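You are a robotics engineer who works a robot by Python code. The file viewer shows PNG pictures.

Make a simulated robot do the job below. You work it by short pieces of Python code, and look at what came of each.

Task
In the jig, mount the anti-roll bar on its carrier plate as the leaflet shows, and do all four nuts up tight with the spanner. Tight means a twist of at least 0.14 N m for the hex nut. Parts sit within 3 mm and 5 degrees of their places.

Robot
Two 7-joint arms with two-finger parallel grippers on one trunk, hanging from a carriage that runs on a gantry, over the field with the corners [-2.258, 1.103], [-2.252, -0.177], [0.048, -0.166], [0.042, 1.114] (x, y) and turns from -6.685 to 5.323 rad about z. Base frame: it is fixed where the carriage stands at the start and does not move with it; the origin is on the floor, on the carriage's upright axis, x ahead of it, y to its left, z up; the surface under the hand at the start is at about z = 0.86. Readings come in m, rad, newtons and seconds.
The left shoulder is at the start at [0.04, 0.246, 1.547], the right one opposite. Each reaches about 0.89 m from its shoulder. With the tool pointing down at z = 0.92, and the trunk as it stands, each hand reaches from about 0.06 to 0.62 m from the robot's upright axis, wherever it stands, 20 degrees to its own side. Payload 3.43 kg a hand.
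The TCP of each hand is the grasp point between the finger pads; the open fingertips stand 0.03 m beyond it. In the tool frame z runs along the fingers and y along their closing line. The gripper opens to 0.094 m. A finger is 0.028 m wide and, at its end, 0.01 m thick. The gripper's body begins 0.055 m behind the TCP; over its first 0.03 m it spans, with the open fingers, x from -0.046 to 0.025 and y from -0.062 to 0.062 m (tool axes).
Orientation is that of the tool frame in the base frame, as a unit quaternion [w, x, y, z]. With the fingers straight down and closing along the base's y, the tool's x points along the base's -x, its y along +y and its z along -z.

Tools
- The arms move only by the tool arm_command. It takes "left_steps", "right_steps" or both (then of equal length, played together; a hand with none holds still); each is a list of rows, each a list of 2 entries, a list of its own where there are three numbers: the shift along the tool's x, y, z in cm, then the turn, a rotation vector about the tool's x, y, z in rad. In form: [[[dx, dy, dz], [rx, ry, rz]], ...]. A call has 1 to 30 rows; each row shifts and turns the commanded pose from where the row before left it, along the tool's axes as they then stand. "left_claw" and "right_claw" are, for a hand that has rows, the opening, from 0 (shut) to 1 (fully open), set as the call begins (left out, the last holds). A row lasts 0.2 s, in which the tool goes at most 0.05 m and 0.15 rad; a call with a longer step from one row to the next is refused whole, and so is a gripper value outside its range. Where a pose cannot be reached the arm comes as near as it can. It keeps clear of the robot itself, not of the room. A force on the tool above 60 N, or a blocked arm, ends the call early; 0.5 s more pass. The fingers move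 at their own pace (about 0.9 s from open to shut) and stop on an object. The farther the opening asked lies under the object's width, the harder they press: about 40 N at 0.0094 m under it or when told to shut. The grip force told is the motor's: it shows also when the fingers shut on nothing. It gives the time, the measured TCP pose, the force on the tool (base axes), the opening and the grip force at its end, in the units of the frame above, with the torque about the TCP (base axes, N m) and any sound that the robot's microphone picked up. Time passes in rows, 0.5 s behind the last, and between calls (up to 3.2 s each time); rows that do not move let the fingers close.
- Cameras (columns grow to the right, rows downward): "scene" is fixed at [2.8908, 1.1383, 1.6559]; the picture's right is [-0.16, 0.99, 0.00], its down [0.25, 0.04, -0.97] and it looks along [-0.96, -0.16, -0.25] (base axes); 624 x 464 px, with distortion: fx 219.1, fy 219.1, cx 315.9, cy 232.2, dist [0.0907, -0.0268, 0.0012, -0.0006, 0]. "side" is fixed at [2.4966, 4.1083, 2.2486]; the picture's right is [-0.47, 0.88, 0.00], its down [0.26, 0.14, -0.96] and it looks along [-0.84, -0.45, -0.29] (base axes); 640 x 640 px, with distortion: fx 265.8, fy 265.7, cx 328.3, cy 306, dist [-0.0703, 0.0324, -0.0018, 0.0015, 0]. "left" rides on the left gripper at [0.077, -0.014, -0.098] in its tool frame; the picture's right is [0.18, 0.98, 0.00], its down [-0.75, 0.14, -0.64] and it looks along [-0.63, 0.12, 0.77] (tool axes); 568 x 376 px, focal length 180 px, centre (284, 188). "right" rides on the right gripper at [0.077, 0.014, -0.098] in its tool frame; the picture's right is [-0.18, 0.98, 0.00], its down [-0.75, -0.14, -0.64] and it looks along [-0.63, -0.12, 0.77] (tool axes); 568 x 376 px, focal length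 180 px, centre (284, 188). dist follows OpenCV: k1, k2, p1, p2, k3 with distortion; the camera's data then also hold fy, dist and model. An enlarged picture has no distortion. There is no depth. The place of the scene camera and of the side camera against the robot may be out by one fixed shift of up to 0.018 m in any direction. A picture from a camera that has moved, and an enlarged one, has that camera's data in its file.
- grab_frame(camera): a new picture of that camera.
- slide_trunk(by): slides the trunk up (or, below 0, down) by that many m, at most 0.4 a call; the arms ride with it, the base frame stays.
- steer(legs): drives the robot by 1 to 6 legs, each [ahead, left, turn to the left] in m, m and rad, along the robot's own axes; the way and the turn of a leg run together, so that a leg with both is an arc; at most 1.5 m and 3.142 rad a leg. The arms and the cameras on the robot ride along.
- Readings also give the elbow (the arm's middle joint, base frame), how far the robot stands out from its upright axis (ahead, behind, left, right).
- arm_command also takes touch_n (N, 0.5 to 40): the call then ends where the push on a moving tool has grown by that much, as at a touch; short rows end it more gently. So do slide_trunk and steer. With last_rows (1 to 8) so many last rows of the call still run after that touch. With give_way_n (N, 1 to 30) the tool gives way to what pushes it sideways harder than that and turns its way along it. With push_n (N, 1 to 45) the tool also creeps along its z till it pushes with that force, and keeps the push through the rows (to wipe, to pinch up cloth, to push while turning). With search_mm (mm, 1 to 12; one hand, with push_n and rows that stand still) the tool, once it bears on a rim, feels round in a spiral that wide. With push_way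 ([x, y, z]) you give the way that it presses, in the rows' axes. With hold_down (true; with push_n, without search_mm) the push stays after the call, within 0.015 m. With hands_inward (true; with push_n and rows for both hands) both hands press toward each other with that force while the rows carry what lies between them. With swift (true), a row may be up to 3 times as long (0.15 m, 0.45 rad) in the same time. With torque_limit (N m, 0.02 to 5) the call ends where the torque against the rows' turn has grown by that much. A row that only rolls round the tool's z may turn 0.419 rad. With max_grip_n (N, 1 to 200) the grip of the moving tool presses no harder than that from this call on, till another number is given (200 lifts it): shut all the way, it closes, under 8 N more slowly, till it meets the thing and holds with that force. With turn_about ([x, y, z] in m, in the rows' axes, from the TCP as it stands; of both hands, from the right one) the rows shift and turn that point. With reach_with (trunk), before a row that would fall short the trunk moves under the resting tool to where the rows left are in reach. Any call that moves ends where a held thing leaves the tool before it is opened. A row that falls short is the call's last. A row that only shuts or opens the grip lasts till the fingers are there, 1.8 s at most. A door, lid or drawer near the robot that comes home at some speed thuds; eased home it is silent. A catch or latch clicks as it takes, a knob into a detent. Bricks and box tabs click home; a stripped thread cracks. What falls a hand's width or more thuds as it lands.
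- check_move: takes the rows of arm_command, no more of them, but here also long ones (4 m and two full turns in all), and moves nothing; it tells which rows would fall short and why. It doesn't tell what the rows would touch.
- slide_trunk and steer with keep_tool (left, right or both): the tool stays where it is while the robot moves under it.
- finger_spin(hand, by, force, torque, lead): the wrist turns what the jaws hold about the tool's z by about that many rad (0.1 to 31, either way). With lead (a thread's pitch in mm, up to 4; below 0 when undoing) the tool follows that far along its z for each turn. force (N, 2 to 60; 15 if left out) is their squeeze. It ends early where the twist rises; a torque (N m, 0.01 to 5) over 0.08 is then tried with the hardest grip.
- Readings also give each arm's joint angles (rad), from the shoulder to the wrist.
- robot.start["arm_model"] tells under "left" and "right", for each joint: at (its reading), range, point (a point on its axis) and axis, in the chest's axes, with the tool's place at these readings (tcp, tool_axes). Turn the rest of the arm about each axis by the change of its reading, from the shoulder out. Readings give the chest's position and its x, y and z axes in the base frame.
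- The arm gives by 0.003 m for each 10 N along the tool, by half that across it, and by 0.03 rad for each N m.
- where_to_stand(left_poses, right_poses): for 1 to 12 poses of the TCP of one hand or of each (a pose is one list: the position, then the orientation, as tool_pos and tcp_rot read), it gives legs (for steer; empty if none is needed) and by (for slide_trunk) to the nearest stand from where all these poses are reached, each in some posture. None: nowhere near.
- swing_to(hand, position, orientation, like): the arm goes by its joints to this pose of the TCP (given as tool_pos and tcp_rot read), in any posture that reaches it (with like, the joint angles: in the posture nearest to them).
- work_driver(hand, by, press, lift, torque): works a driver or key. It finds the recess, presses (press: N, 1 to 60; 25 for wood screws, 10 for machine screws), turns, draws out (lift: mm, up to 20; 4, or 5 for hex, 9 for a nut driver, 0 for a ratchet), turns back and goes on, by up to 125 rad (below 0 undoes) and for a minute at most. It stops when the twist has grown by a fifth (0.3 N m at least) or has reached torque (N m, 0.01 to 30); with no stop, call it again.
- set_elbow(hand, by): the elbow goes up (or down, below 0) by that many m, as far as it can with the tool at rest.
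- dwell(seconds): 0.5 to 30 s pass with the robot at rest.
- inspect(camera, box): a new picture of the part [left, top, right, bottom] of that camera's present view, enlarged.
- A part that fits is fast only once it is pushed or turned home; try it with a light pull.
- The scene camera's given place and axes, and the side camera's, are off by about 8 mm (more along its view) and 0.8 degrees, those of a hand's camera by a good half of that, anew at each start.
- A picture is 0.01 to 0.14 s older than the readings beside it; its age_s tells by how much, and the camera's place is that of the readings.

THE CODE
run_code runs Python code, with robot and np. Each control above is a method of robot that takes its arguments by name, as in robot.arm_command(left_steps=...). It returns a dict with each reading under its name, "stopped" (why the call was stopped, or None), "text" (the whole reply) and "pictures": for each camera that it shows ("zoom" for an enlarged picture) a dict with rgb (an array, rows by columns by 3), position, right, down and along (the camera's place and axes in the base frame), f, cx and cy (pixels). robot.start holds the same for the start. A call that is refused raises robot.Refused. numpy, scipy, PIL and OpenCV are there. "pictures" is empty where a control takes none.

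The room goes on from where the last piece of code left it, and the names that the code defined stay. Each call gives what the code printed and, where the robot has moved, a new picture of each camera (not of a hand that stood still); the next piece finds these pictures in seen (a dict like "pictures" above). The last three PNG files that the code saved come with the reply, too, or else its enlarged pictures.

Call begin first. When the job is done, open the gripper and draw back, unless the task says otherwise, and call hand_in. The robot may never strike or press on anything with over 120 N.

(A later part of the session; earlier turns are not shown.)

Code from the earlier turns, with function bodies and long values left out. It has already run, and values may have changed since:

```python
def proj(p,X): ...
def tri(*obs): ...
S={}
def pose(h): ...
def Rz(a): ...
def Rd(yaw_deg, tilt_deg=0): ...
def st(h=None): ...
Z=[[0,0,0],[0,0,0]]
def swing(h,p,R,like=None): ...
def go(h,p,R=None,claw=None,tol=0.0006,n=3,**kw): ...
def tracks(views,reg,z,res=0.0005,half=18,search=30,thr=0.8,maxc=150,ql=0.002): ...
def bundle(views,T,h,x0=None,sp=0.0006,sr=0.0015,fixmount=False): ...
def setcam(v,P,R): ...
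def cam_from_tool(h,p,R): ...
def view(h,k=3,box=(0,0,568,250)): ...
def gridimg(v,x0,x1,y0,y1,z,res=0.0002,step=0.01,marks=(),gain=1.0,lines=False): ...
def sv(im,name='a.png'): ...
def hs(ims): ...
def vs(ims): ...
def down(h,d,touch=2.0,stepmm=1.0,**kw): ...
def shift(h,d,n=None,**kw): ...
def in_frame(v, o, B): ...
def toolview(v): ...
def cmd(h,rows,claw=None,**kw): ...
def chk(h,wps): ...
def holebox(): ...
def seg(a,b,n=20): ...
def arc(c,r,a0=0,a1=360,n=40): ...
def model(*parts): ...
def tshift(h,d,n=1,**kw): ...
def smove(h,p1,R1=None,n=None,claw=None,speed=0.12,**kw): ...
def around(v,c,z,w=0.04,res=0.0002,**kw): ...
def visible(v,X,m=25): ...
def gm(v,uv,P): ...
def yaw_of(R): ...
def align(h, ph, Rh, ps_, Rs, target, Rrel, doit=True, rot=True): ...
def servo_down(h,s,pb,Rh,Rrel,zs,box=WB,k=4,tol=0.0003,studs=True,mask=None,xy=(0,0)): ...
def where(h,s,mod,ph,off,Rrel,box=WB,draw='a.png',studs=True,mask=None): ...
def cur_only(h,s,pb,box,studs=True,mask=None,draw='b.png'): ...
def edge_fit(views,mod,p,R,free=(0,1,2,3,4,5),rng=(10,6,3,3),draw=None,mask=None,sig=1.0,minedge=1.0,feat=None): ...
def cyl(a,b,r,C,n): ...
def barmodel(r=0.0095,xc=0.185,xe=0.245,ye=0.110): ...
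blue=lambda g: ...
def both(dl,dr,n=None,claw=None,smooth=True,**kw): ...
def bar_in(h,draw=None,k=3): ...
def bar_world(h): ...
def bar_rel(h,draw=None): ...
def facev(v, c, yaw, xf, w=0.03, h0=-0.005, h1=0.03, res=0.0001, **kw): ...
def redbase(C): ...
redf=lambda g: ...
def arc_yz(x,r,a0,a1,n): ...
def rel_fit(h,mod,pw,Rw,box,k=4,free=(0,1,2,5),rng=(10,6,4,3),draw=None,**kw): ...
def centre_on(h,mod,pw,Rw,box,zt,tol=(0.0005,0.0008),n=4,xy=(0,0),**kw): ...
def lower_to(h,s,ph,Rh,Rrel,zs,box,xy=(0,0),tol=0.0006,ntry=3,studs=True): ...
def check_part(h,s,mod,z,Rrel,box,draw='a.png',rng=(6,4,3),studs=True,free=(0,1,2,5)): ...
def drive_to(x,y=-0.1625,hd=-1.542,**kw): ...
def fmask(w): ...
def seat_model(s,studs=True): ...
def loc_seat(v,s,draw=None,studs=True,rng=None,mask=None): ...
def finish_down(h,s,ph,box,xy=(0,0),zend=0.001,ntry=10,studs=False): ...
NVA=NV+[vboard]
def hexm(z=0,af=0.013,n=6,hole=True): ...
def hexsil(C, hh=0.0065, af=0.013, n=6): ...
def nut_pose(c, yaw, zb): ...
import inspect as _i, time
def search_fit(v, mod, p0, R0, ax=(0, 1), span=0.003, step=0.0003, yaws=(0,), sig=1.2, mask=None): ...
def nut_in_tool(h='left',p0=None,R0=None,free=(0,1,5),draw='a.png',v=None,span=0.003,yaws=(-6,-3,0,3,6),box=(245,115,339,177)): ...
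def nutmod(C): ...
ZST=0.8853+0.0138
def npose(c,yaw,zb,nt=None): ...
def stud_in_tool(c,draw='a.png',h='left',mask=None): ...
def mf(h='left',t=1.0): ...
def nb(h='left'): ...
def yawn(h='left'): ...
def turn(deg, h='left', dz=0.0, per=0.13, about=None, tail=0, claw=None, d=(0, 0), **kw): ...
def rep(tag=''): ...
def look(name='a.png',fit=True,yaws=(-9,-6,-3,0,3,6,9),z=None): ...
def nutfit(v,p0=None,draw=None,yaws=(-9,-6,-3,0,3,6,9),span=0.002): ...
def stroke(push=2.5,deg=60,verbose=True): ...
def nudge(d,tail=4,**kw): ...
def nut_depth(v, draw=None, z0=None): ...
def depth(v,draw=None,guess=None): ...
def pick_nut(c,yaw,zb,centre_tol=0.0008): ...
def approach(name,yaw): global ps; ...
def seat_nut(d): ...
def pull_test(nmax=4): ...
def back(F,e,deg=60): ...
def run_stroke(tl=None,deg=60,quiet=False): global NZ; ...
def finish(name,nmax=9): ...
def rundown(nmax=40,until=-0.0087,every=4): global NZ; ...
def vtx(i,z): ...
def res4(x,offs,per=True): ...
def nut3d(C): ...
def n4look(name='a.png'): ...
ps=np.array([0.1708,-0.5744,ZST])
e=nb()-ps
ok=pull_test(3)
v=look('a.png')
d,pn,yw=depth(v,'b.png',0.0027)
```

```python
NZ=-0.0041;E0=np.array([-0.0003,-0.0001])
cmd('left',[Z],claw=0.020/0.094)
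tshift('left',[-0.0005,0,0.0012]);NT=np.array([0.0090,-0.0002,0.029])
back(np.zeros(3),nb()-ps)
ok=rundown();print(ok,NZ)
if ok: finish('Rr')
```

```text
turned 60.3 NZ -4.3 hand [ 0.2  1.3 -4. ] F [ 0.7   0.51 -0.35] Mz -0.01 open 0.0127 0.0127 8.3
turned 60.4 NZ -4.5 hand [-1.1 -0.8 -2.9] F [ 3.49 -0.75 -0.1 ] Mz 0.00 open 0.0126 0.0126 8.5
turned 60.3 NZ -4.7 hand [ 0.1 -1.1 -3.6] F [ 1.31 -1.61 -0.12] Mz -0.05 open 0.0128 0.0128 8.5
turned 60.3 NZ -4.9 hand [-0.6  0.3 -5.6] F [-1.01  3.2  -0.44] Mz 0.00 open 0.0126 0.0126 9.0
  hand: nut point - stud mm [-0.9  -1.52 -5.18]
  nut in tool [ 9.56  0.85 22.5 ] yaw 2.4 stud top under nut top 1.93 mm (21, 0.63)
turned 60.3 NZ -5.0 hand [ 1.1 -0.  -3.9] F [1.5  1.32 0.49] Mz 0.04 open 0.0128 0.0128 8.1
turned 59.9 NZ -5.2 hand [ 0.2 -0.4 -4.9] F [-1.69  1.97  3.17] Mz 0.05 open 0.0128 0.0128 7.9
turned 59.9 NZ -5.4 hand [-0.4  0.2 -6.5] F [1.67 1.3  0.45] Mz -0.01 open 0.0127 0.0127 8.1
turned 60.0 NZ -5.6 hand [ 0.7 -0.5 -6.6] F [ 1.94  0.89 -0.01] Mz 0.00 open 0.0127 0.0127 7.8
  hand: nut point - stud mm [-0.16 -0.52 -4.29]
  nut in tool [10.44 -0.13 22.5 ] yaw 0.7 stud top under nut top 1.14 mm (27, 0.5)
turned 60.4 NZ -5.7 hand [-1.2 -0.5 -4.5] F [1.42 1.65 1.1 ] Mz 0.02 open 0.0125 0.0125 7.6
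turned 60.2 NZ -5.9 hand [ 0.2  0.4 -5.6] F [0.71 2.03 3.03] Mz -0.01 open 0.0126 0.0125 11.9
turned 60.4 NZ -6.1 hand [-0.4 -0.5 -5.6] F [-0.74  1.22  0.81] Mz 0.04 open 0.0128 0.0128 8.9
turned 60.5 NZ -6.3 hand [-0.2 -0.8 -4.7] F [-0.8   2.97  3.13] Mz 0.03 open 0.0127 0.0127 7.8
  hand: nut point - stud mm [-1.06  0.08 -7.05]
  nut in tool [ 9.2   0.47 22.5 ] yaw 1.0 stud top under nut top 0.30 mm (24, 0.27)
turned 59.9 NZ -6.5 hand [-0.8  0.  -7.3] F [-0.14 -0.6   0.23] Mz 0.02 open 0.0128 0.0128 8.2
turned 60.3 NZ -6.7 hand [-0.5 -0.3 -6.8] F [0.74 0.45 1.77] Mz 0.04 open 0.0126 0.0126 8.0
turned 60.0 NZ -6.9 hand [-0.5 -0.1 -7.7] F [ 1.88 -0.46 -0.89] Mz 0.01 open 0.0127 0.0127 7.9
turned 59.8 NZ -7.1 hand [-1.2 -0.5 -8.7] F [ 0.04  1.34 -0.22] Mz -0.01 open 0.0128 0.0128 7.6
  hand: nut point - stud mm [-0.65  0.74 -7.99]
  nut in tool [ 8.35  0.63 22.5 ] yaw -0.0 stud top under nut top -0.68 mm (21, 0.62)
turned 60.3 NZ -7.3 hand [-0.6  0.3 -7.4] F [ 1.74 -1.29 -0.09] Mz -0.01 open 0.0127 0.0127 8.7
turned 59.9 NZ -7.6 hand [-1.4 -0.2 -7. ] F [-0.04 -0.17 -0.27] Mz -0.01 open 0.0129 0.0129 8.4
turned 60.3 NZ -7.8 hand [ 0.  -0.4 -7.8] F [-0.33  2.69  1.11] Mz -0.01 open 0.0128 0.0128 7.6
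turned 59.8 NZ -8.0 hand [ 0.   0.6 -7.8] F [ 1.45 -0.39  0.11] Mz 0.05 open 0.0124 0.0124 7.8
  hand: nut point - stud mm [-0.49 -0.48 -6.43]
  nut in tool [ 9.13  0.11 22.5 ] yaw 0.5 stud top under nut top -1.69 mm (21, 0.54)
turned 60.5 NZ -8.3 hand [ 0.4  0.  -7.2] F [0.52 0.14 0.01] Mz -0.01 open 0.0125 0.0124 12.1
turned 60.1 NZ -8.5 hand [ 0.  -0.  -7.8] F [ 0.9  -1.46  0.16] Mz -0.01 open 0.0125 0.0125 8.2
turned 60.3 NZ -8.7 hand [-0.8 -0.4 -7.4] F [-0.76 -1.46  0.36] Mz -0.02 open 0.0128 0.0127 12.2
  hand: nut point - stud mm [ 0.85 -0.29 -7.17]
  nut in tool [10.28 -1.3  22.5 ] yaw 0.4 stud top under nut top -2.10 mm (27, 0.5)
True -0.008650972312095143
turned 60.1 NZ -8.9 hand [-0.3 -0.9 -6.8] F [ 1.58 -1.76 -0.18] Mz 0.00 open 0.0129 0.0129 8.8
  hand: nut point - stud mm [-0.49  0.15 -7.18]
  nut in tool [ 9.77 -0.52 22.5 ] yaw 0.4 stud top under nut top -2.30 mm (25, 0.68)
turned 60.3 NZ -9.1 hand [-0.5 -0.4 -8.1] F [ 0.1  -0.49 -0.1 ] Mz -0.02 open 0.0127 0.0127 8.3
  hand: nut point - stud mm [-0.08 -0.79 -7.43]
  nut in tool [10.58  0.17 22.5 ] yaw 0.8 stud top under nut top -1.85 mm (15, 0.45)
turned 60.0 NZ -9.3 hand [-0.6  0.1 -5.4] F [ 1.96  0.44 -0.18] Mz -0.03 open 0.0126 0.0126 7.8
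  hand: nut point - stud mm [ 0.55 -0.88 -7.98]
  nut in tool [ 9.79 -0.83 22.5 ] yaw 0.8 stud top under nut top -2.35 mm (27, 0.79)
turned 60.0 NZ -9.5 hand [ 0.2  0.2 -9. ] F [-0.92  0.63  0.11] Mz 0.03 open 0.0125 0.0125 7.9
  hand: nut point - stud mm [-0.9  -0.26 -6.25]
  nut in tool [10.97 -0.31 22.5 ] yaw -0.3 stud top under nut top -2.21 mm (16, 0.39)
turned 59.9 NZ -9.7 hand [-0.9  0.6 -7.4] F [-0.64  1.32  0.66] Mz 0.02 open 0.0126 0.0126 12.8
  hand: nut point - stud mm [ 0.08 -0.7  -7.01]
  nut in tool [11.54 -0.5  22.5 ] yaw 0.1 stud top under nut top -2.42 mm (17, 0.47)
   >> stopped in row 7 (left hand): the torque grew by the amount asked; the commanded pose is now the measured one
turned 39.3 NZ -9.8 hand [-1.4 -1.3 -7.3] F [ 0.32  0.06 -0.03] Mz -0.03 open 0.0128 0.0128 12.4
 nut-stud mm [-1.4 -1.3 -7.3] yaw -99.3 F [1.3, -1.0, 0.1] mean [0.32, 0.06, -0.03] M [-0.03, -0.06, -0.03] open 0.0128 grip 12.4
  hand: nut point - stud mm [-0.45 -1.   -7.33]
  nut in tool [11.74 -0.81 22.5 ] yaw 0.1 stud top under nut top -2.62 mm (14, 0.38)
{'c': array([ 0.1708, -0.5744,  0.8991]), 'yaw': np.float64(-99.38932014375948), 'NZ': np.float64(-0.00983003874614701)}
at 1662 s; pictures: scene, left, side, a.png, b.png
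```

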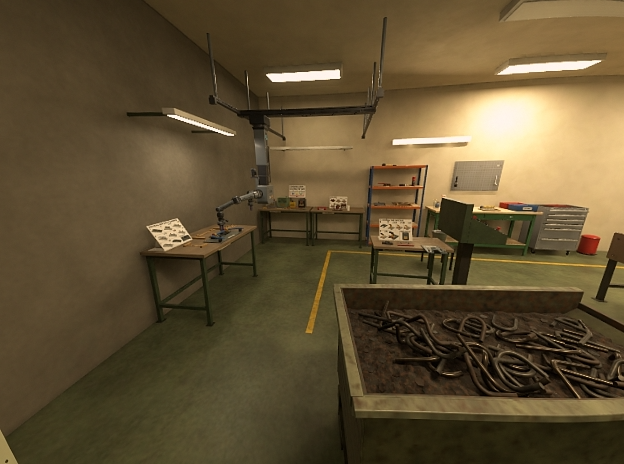

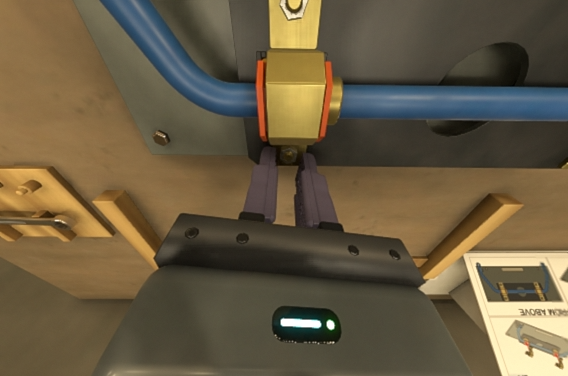

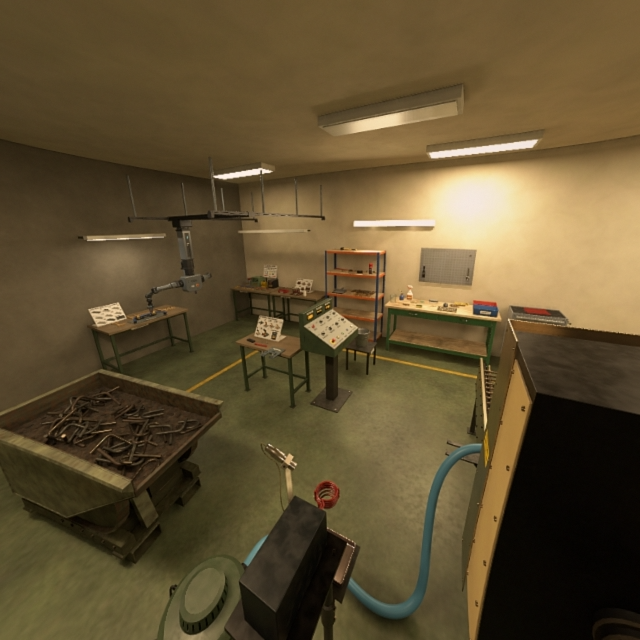

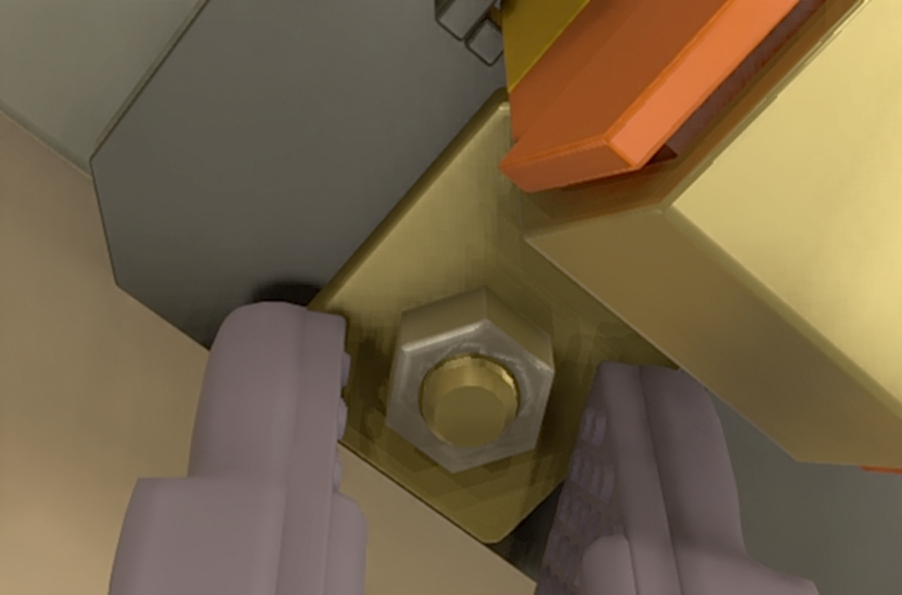

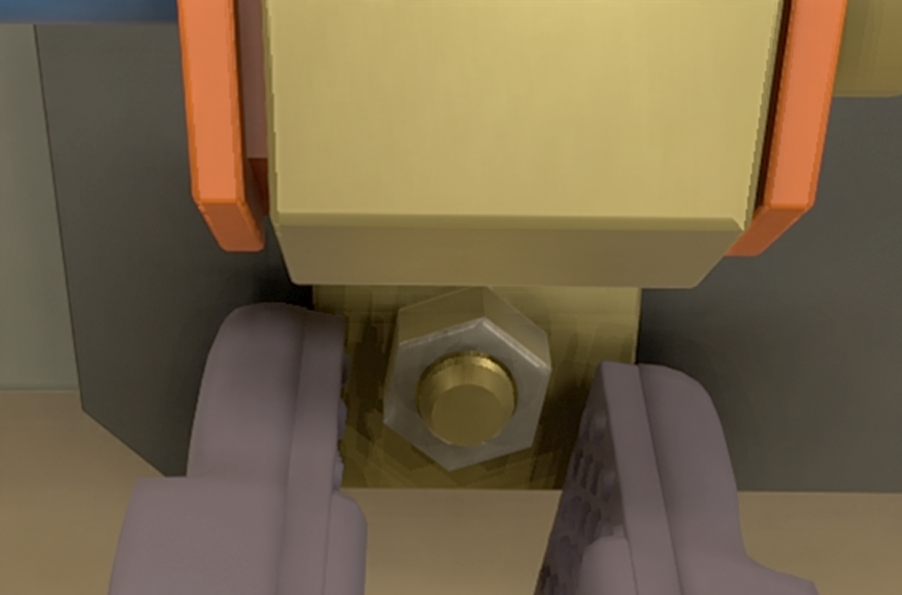

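```python
r=down('left',-0.012,touch=4,stepmm=2);r=shift('left',[0,0,0.10],n=5)
r=smove('left',[-0.05,-0.62,1.02],Rd(-150),claw=0.8,speed=0.15)
SV=[]
def shot(c,yaw,dist,off=0.03,tilt=0,box=(130,20,450,160),k=4):
    R=Rd(yaw,tilt);p=np.array(c)-R@np.array([off,0,dist])
    t=chk('left',[(p,R)])
    if 'every row' not in t: print(yaw,t[:200]);return None
    r=smove('left',p,R,speed=0.15);return view('left',k=k,box=box)
for c,yaw,dist,off,tilt in[((-0.195,-0.688,0.868),-100,0.075,0.05,0),((-0.195,-0.688,0.868),-100,0.085,0.0,35),((-0.195,-0.688,0.868),-280,0.075,0.05,0)]:
    v=shot(c,yaw,dist,off,tilt)
    if v: SV.append(v)
sv(vs([(255*(v['rgb']/255.)**0.8).astype(np.uint8) for v in SV]),'a.png')
```

```text
at 1682 s; pictures: scene, left, side, a.png
```

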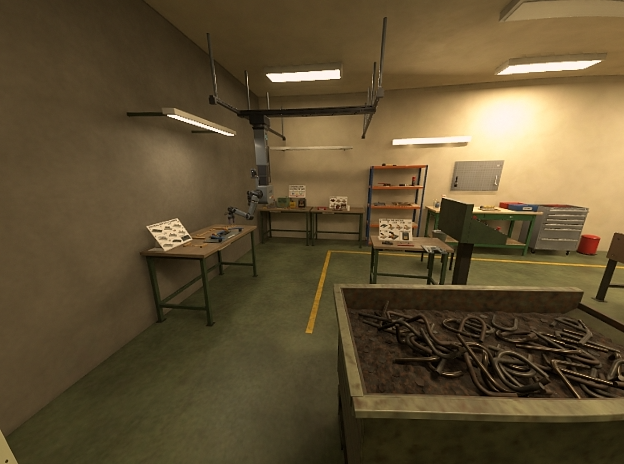

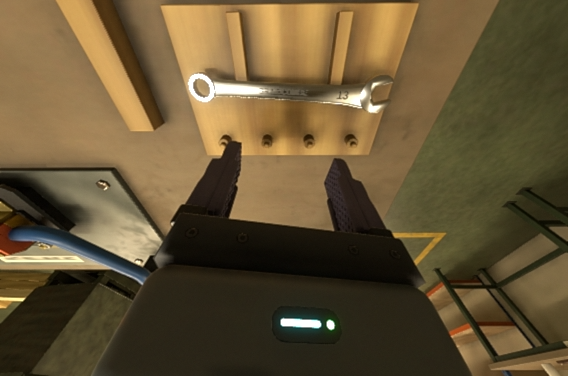

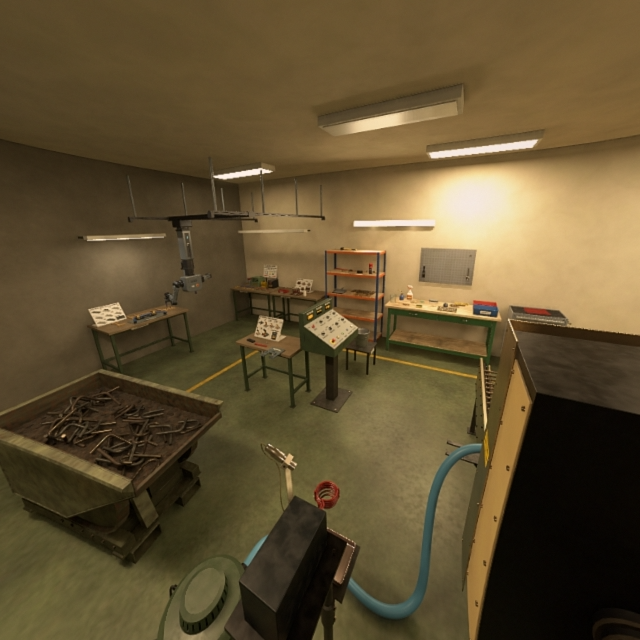

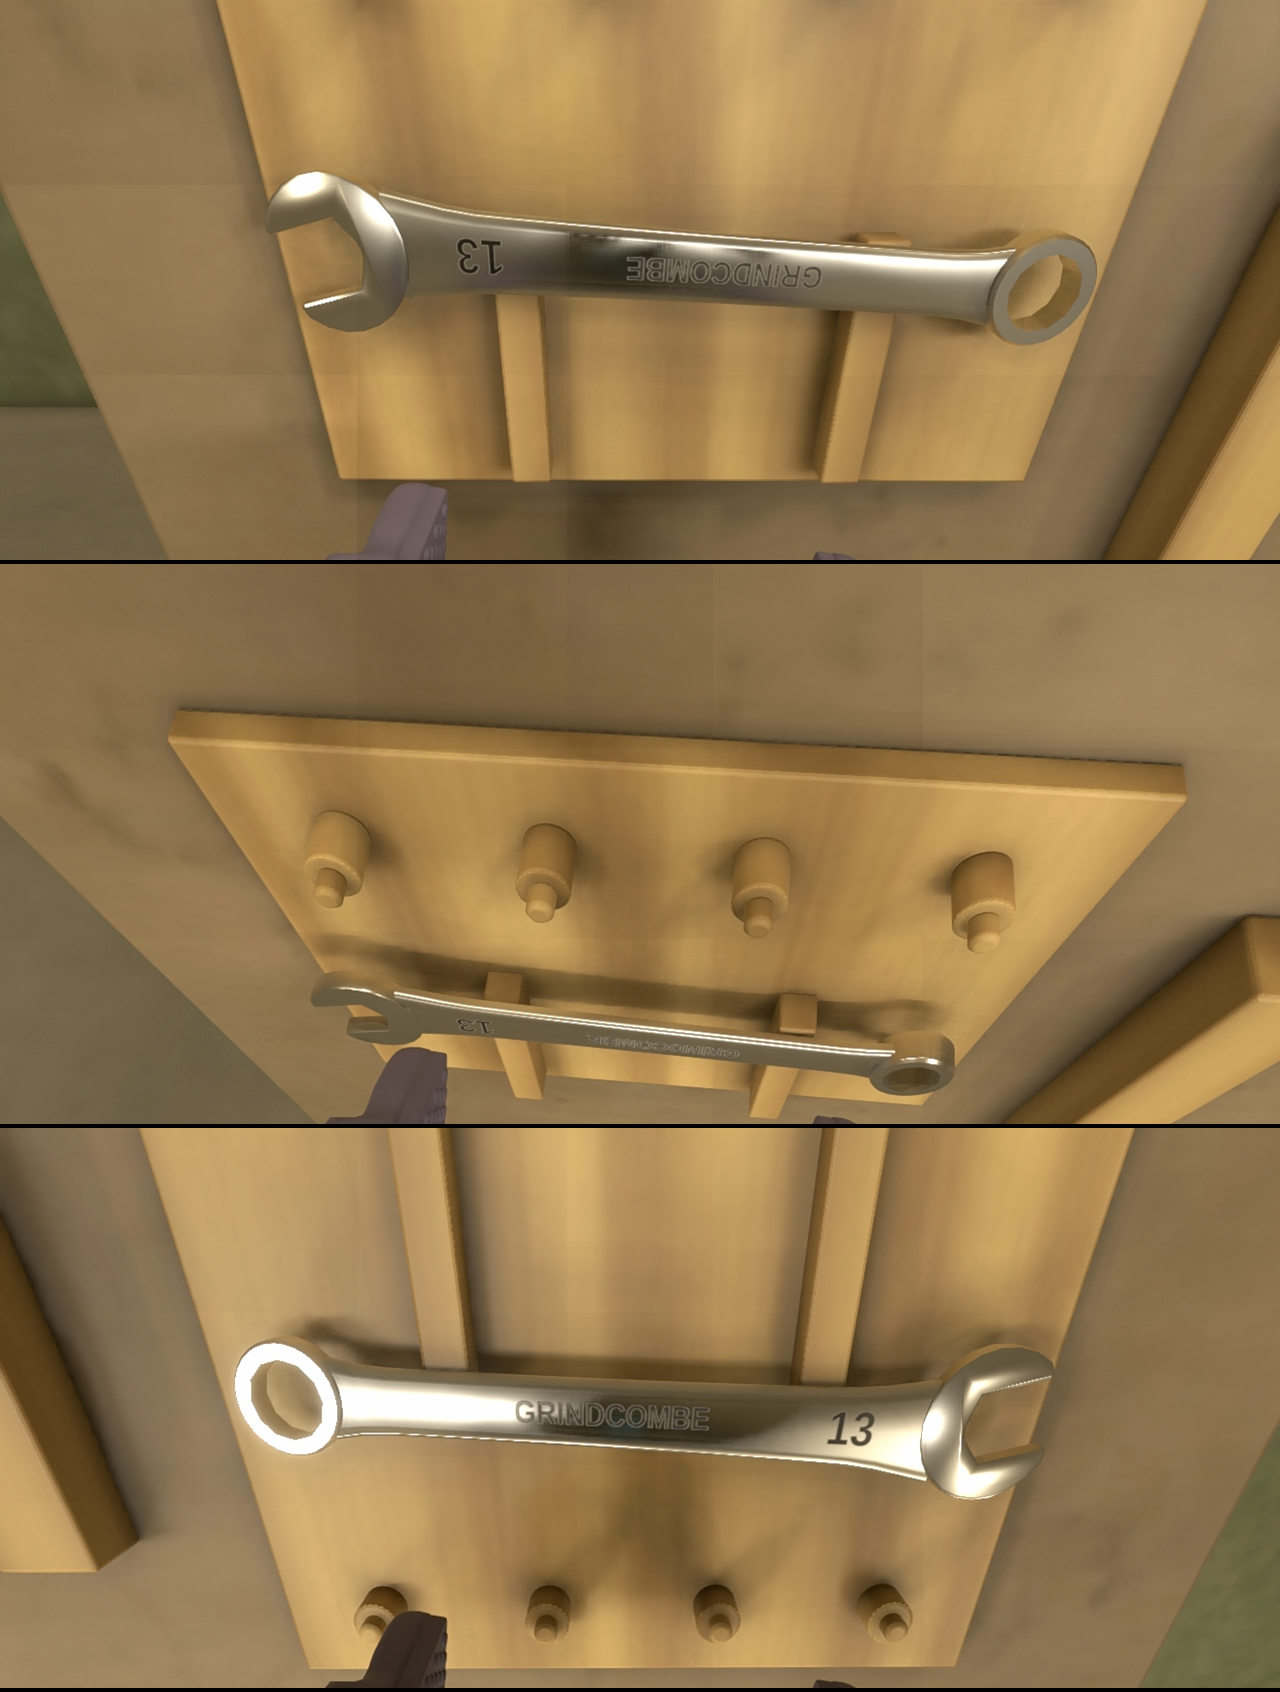

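```python
def shot2(c,yaw,dist,off,tilt=0,k=6,half=(47,31)):
    R=Rd(yaw,tilt);p=np.array(c)-R@np.array([off,-0.005,dist])
    t=chk('left',[(p,R)])
    if 'every row' not in t: print(yaw,t[:200]);return None
    r=smove('left',p,R,speed=0.15)
    v0=dict(f=180.3,cx=284,cy=188);setcam(v0,*cam_from_tool('left',*pose('left')));u=proj(v0,np.array(c))
    x0=int(np.clip(u[0]-half[0],0,568-2*half[0]));y0=int(np.clip(u[1]-half[1],0,376-2*half[1]))
    return view('left',k=k,box=(x0,y0,x0+2*half[0],y0+2*half[1]))
RV=[];OV=[]
RV.append(shot2((-0.113,-0.692,0.872),-280,0.045,0.075))
OV.append(shot2((-0.268,-0.685,0.872),-280,0.045,0.075))
OV.append(shot2((-0.268,-0.685,0.872),-180,0.045,0.03))
RV.append(shot2((-0.113,-0.692,0.872),-180,0.045,0.03))
sv(vs([hs([v['rgb'] for v in RV]),hs([v['rgb'] for v in OV])]),'a.png')
print([tri((SV[0],1045,291),(SV[2],284,271))])
```

```text
-180 left hand would fall short: row 3, 4, 5, 6 (row 3: joint 6, 7 at its end (1 is at the shoulder); short by 0.013 m and 0.279 rad; another posture of the arm reaches the last pose; with reach_with the r
-180 left hand would fall short: row 3, 4, 5, 6 (row 3: joint 6, 7 at its end (1 is at the shoulder); short by 0.016 m and 0.192 rad; another posture of the arm reaches the last pose; with reach_with the r
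Traceback (most recent call last):
  File "code149", line 14, in <module>
    sv(vs([hs([v['rgb'] for v in RV]),hs([v['rgb'] for v in OV])]),'a.png')
               ~^^^^^^^
TypeError: 'NoneType' object is not subscriptable
at 1686 s; pictures: scene, left, side, 2919_zoom.png, 2920_zoom.png, 2921_zoom.png
```

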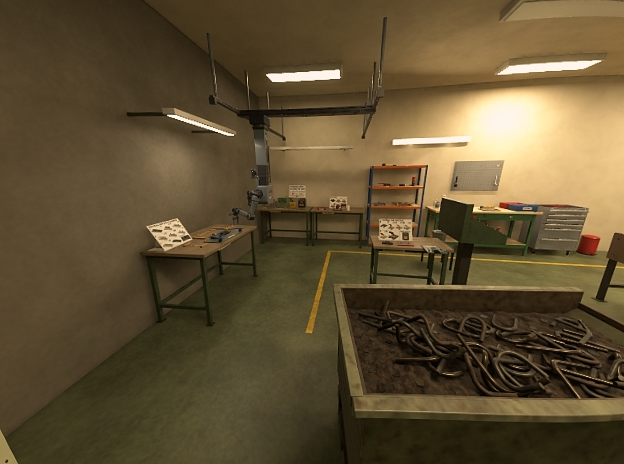

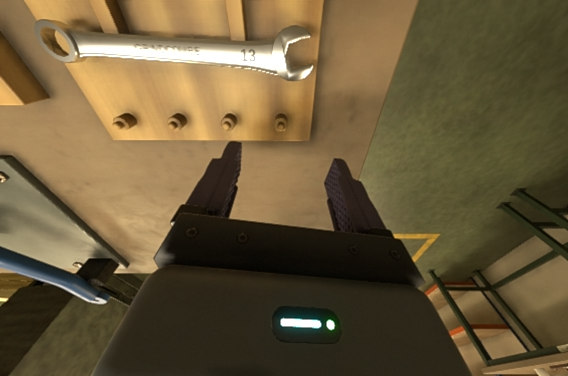

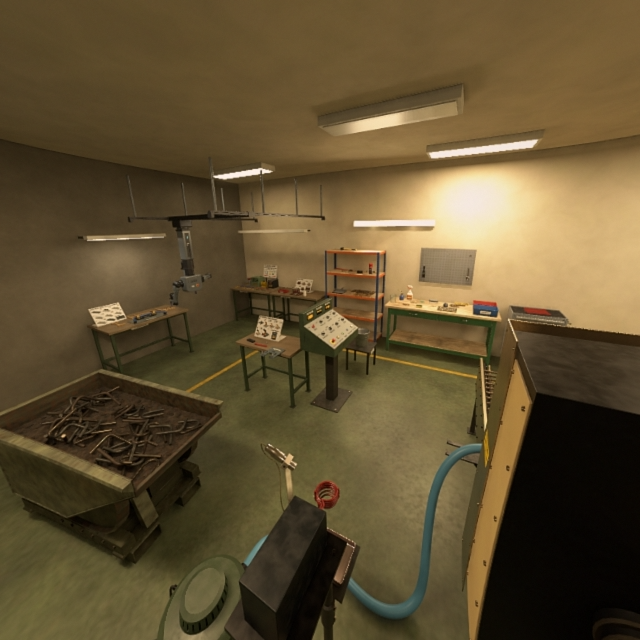

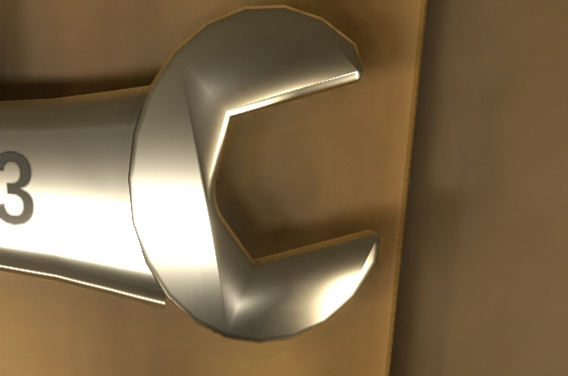

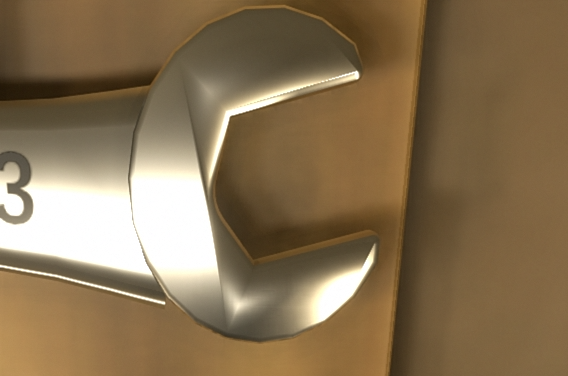

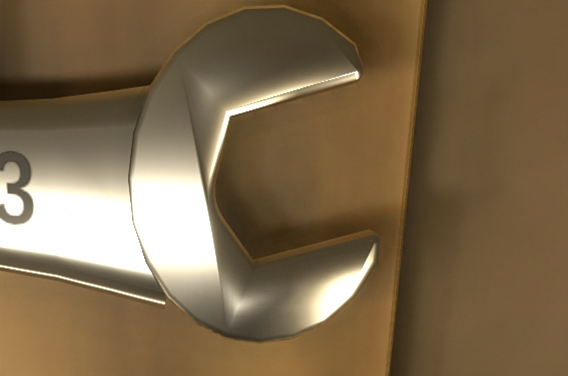

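```python
print(S['left_joint angles'],S['left_elbow'],S['chest position'])
RV=[v for v in RV if v];OV=[v for v in OV if v]
print(tri((SV[0],1045,291),(SV[2],284,271)))
print(tri((SV[0],305,305),(SV[2],1051,247)),tri((SV[0],268,232),(SV[2],1044,320)))
sv(hs([around(RV[0],(-0.113,-0.692),0.872,w=0.018,res=0.00005,step=0.005),around(OV[0],(-0.268,-0.685),0.871,w=0.018,res=0.00005,step=0.005)]),'a.png')
```

```text
[0.236, 0.094, -0.599, 1.689, 0.681, -1.904, 2.855] [-0.1182, -0.2996, 1.0394] [-0.3822, -0.1634, 1.3619]
(array([-0.116 , -0.6905,  0.8761]), array([0.0003, 0.0003]))
(array([-0.275 , -0.6944,  0.8748]), array([0.0002, 0.0002])) (array([-0.2786, -0.6806,  0.8754]), array([0.0003, 0.0003]))
at 1686 s; pictures: a.png
```

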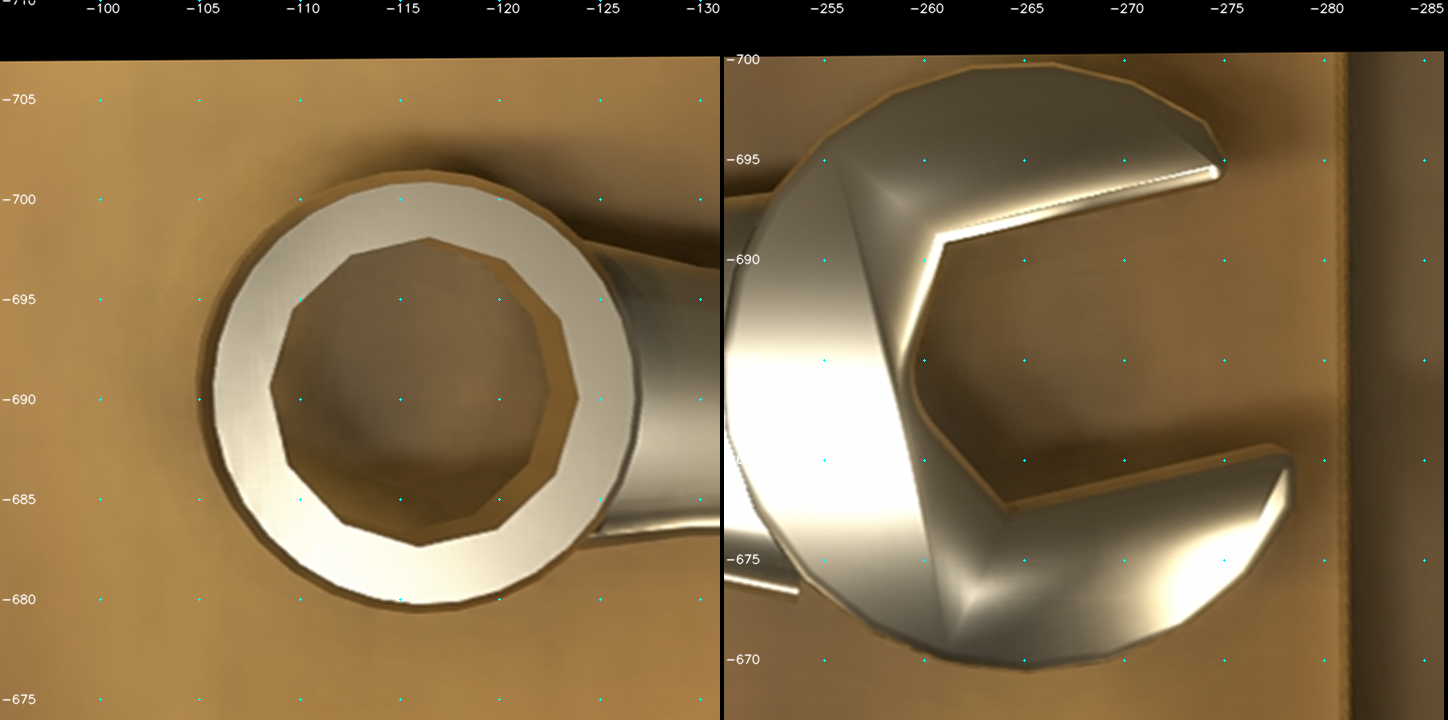

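```python
p0,R0=pose('left');r=smove('left',[-0.15,-0.56,1.12],R0,speed=0.15)
r=swing('left',[-0.12,-0.58,1.12],Rd(-280),like=[1.7,1.2,-2.0,2.0,-1.2,-0.1,-1.0]);print(r['text'][:200]);st('left');print(S['left_joint angles'],S['left_elbow'])
# bundle the spanner views for heights
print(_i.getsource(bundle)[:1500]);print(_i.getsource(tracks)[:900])
```

```text
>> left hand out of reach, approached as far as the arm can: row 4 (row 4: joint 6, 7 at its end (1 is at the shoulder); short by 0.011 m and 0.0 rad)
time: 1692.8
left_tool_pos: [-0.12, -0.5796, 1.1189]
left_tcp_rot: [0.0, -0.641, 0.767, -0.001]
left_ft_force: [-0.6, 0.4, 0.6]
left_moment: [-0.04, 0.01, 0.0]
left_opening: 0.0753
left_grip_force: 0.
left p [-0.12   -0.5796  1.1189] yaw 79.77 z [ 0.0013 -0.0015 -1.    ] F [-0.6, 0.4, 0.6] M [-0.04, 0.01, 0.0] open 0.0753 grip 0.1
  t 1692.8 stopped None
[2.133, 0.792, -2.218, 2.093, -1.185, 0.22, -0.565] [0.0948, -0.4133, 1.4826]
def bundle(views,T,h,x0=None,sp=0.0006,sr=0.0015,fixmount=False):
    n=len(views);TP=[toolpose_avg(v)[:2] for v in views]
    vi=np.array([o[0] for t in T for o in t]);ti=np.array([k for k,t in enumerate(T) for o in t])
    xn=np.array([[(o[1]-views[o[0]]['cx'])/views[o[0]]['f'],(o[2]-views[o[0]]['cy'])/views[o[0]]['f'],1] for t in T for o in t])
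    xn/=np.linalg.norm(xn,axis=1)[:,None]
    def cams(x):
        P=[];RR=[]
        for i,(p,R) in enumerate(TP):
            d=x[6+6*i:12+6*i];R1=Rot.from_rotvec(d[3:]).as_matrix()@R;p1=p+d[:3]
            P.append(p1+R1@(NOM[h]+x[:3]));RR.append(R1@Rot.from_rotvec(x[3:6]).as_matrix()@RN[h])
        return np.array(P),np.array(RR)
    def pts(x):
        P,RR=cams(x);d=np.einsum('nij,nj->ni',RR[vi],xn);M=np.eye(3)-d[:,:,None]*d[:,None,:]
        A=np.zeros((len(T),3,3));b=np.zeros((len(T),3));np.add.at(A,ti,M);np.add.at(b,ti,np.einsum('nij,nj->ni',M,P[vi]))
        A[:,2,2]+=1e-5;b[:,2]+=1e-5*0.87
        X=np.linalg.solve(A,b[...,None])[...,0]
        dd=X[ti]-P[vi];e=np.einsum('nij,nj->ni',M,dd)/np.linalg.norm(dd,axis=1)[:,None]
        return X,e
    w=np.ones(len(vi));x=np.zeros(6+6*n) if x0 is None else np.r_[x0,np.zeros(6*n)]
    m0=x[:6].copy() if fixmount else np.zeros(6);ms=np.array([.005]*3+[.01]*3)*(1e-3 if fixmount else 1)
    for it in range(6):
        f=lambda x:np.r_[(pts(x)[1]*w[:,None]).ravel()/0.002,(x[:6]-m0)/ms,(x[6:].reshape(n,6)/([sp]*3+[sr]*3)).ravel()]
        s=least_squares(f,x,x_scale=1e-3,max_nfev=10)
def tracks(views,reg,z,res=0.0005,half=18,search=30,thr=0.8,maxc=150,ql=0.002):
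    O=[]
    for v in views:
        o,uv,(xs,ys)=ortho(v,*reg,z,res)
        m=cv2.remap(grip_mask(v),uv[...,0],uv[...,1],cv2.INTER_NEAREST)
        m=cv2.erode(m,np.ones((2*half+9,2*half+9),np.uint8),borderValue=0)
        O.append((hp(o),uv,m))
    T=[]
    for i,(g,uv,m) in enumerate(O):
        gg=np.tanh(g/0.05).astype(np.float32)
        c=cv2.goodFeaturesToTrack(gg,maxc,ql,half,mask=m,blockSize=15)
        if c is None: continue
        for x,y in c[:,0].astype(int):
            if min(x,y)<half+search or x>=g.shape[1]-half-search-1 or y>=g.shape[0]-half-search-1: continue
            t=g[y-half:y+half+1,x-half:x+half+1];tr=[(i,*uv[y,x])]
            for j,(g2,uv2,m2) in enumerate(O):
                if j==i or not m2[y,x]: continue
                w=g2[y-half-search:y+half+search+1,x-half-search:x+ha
at 1693 s; pictures: scene, left, side
```

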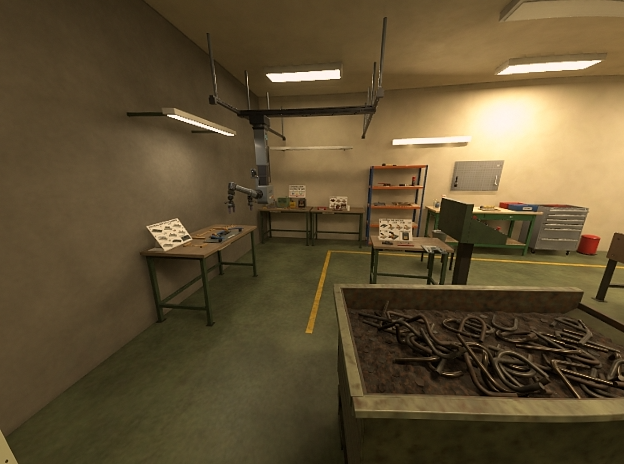

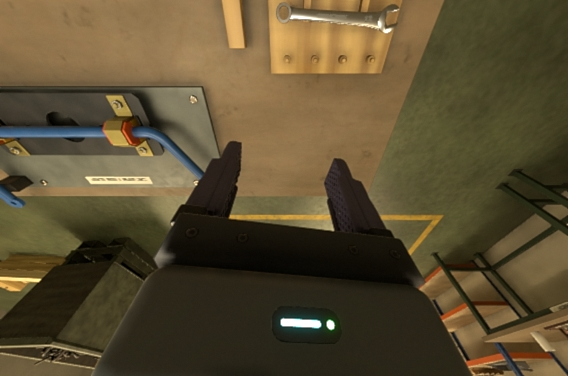

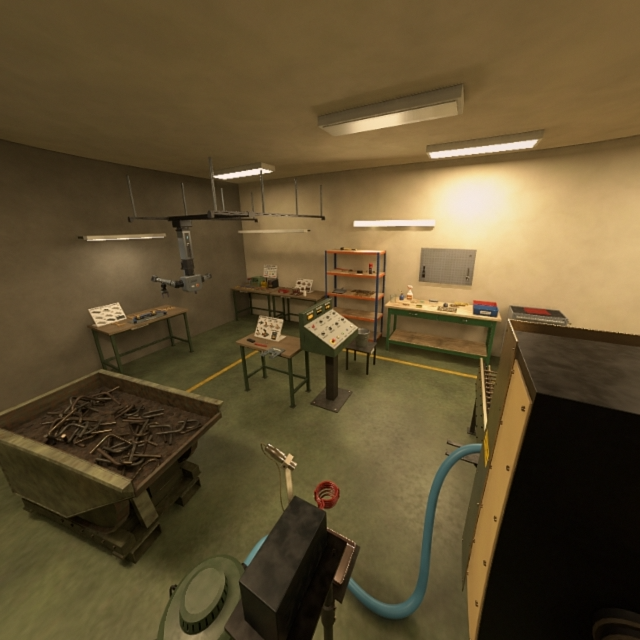

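```python
def dodec(r=0.0075):
    V=[np.array([r*np.cos(a),r*np.sin(a),0]) for a in np.radians(np.arange(13)*30)]
    return model(*[seg(V[i]+(V[i+1]-V[i])*.2,V[i]+(V[i+1]-V[i])*.8,3) for i in range(12)])
RINGM=model(dodec(),arc([0,0,0],0.0103,n=30))
pr,Rr_,q=edge_fit([SV[0],SV[2],RV[0],NVA[1],NVA[2],NVA[4]],RINGM,[-0.116,-0.6905,0.8761],Rz(np.radians(-2)),free=(0,1,2,5),rng=(5,3,2));print('ring',pr,yaw_of(Rr_),q)
# side view: vertical plane along the handle's front edge
ax=np.radians(-2.0)
B=np.stack([[np.cos(ax),np.sin(ax),0],[0,0,-1.],np.cross([np.cos(ax),np.sin(ax),0],[0,0,-1.])],1)
o=np.array([-0.19,-0.6878,0.8568])
a=gridimg(in_frame(SV[1],o,B),-0.10,0.095,-0.03,0.005,0.0065,0.00012,step=0.005,gain=1.2)
b=gridimg(SV[2],-0.29,-0.095,-0.71,-0.665,0.8745,0.00012,step=0.005)
c=gridimg(SV[0],-0.29,-0.095,-0.71,-0.665,0.8745,0.00012,step=0.005)
sv(vs([a,b,c]),'a.png')
```

```text
ring [-0.1158 -0.6907  0.8761] -1.4221111862749312 (221, 0.7)
at 1693 s; pictures: a.png
```

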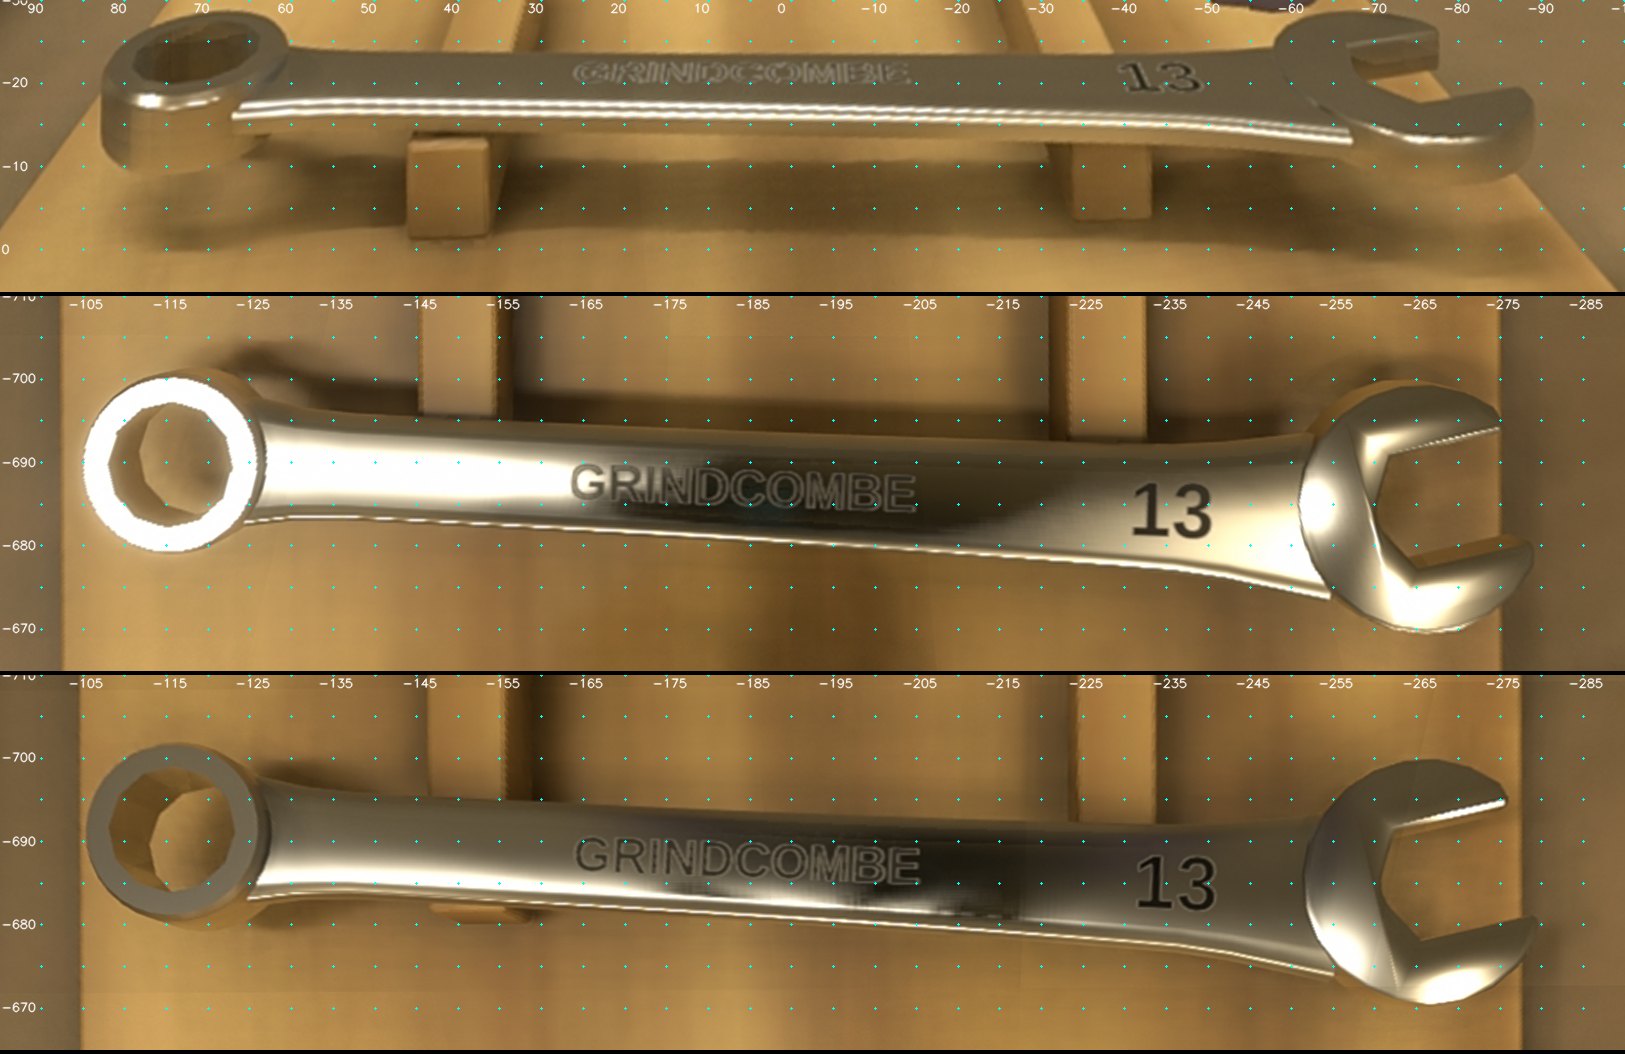

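```python
SP0=np.array([-0.197,-0.6870,0.871]);SPY=-2.1
R=Rd(SPY);GZ=0.0235;p=SP0-R@np.array([0,-0.0002,GZ])
p0,R0=pose('left')
print(chk('left',[(p+[0,0,0.12],R),(p+[0,0,0.03],R),(p,R)])[:400])
r=smove('left',p+[0,0,0.12],R,claw=0.030/0.094,speed=0.15)
if not r['short']:
    r=smove('left',p+[0,0,0.02],R);r=go('left',p+[0,0,0.015],R,n=1);st('left');print(S['left_joint angles'])
    v=view('left',k=4,box=(230,0,370,200))
    tv=toolview(v);z=GZ+0.015-0.002
    sv(hs([v['rgb'],gridimg(tv,-0.02,0.1,-0.025,0.025,z,0.00015,step=0.005,gain=1.2)]),'a.png')
```

```text
every row is in reach
left p [-0.1957 -0.688   0.9105] yaw -1.83 z [ 0.0081  0.0059 -1.    ] F [0.1, -0.7, -0.8] M [0.0, -0.03, 0.01] open 0.0302 grip 0.1
  t 1699.1 stopped None
[1.576, 0.335, -2.234, 1.368, -0.93, 0.131, -2.133]
at 1699 s; pictures: scene, left, side, a.png
```

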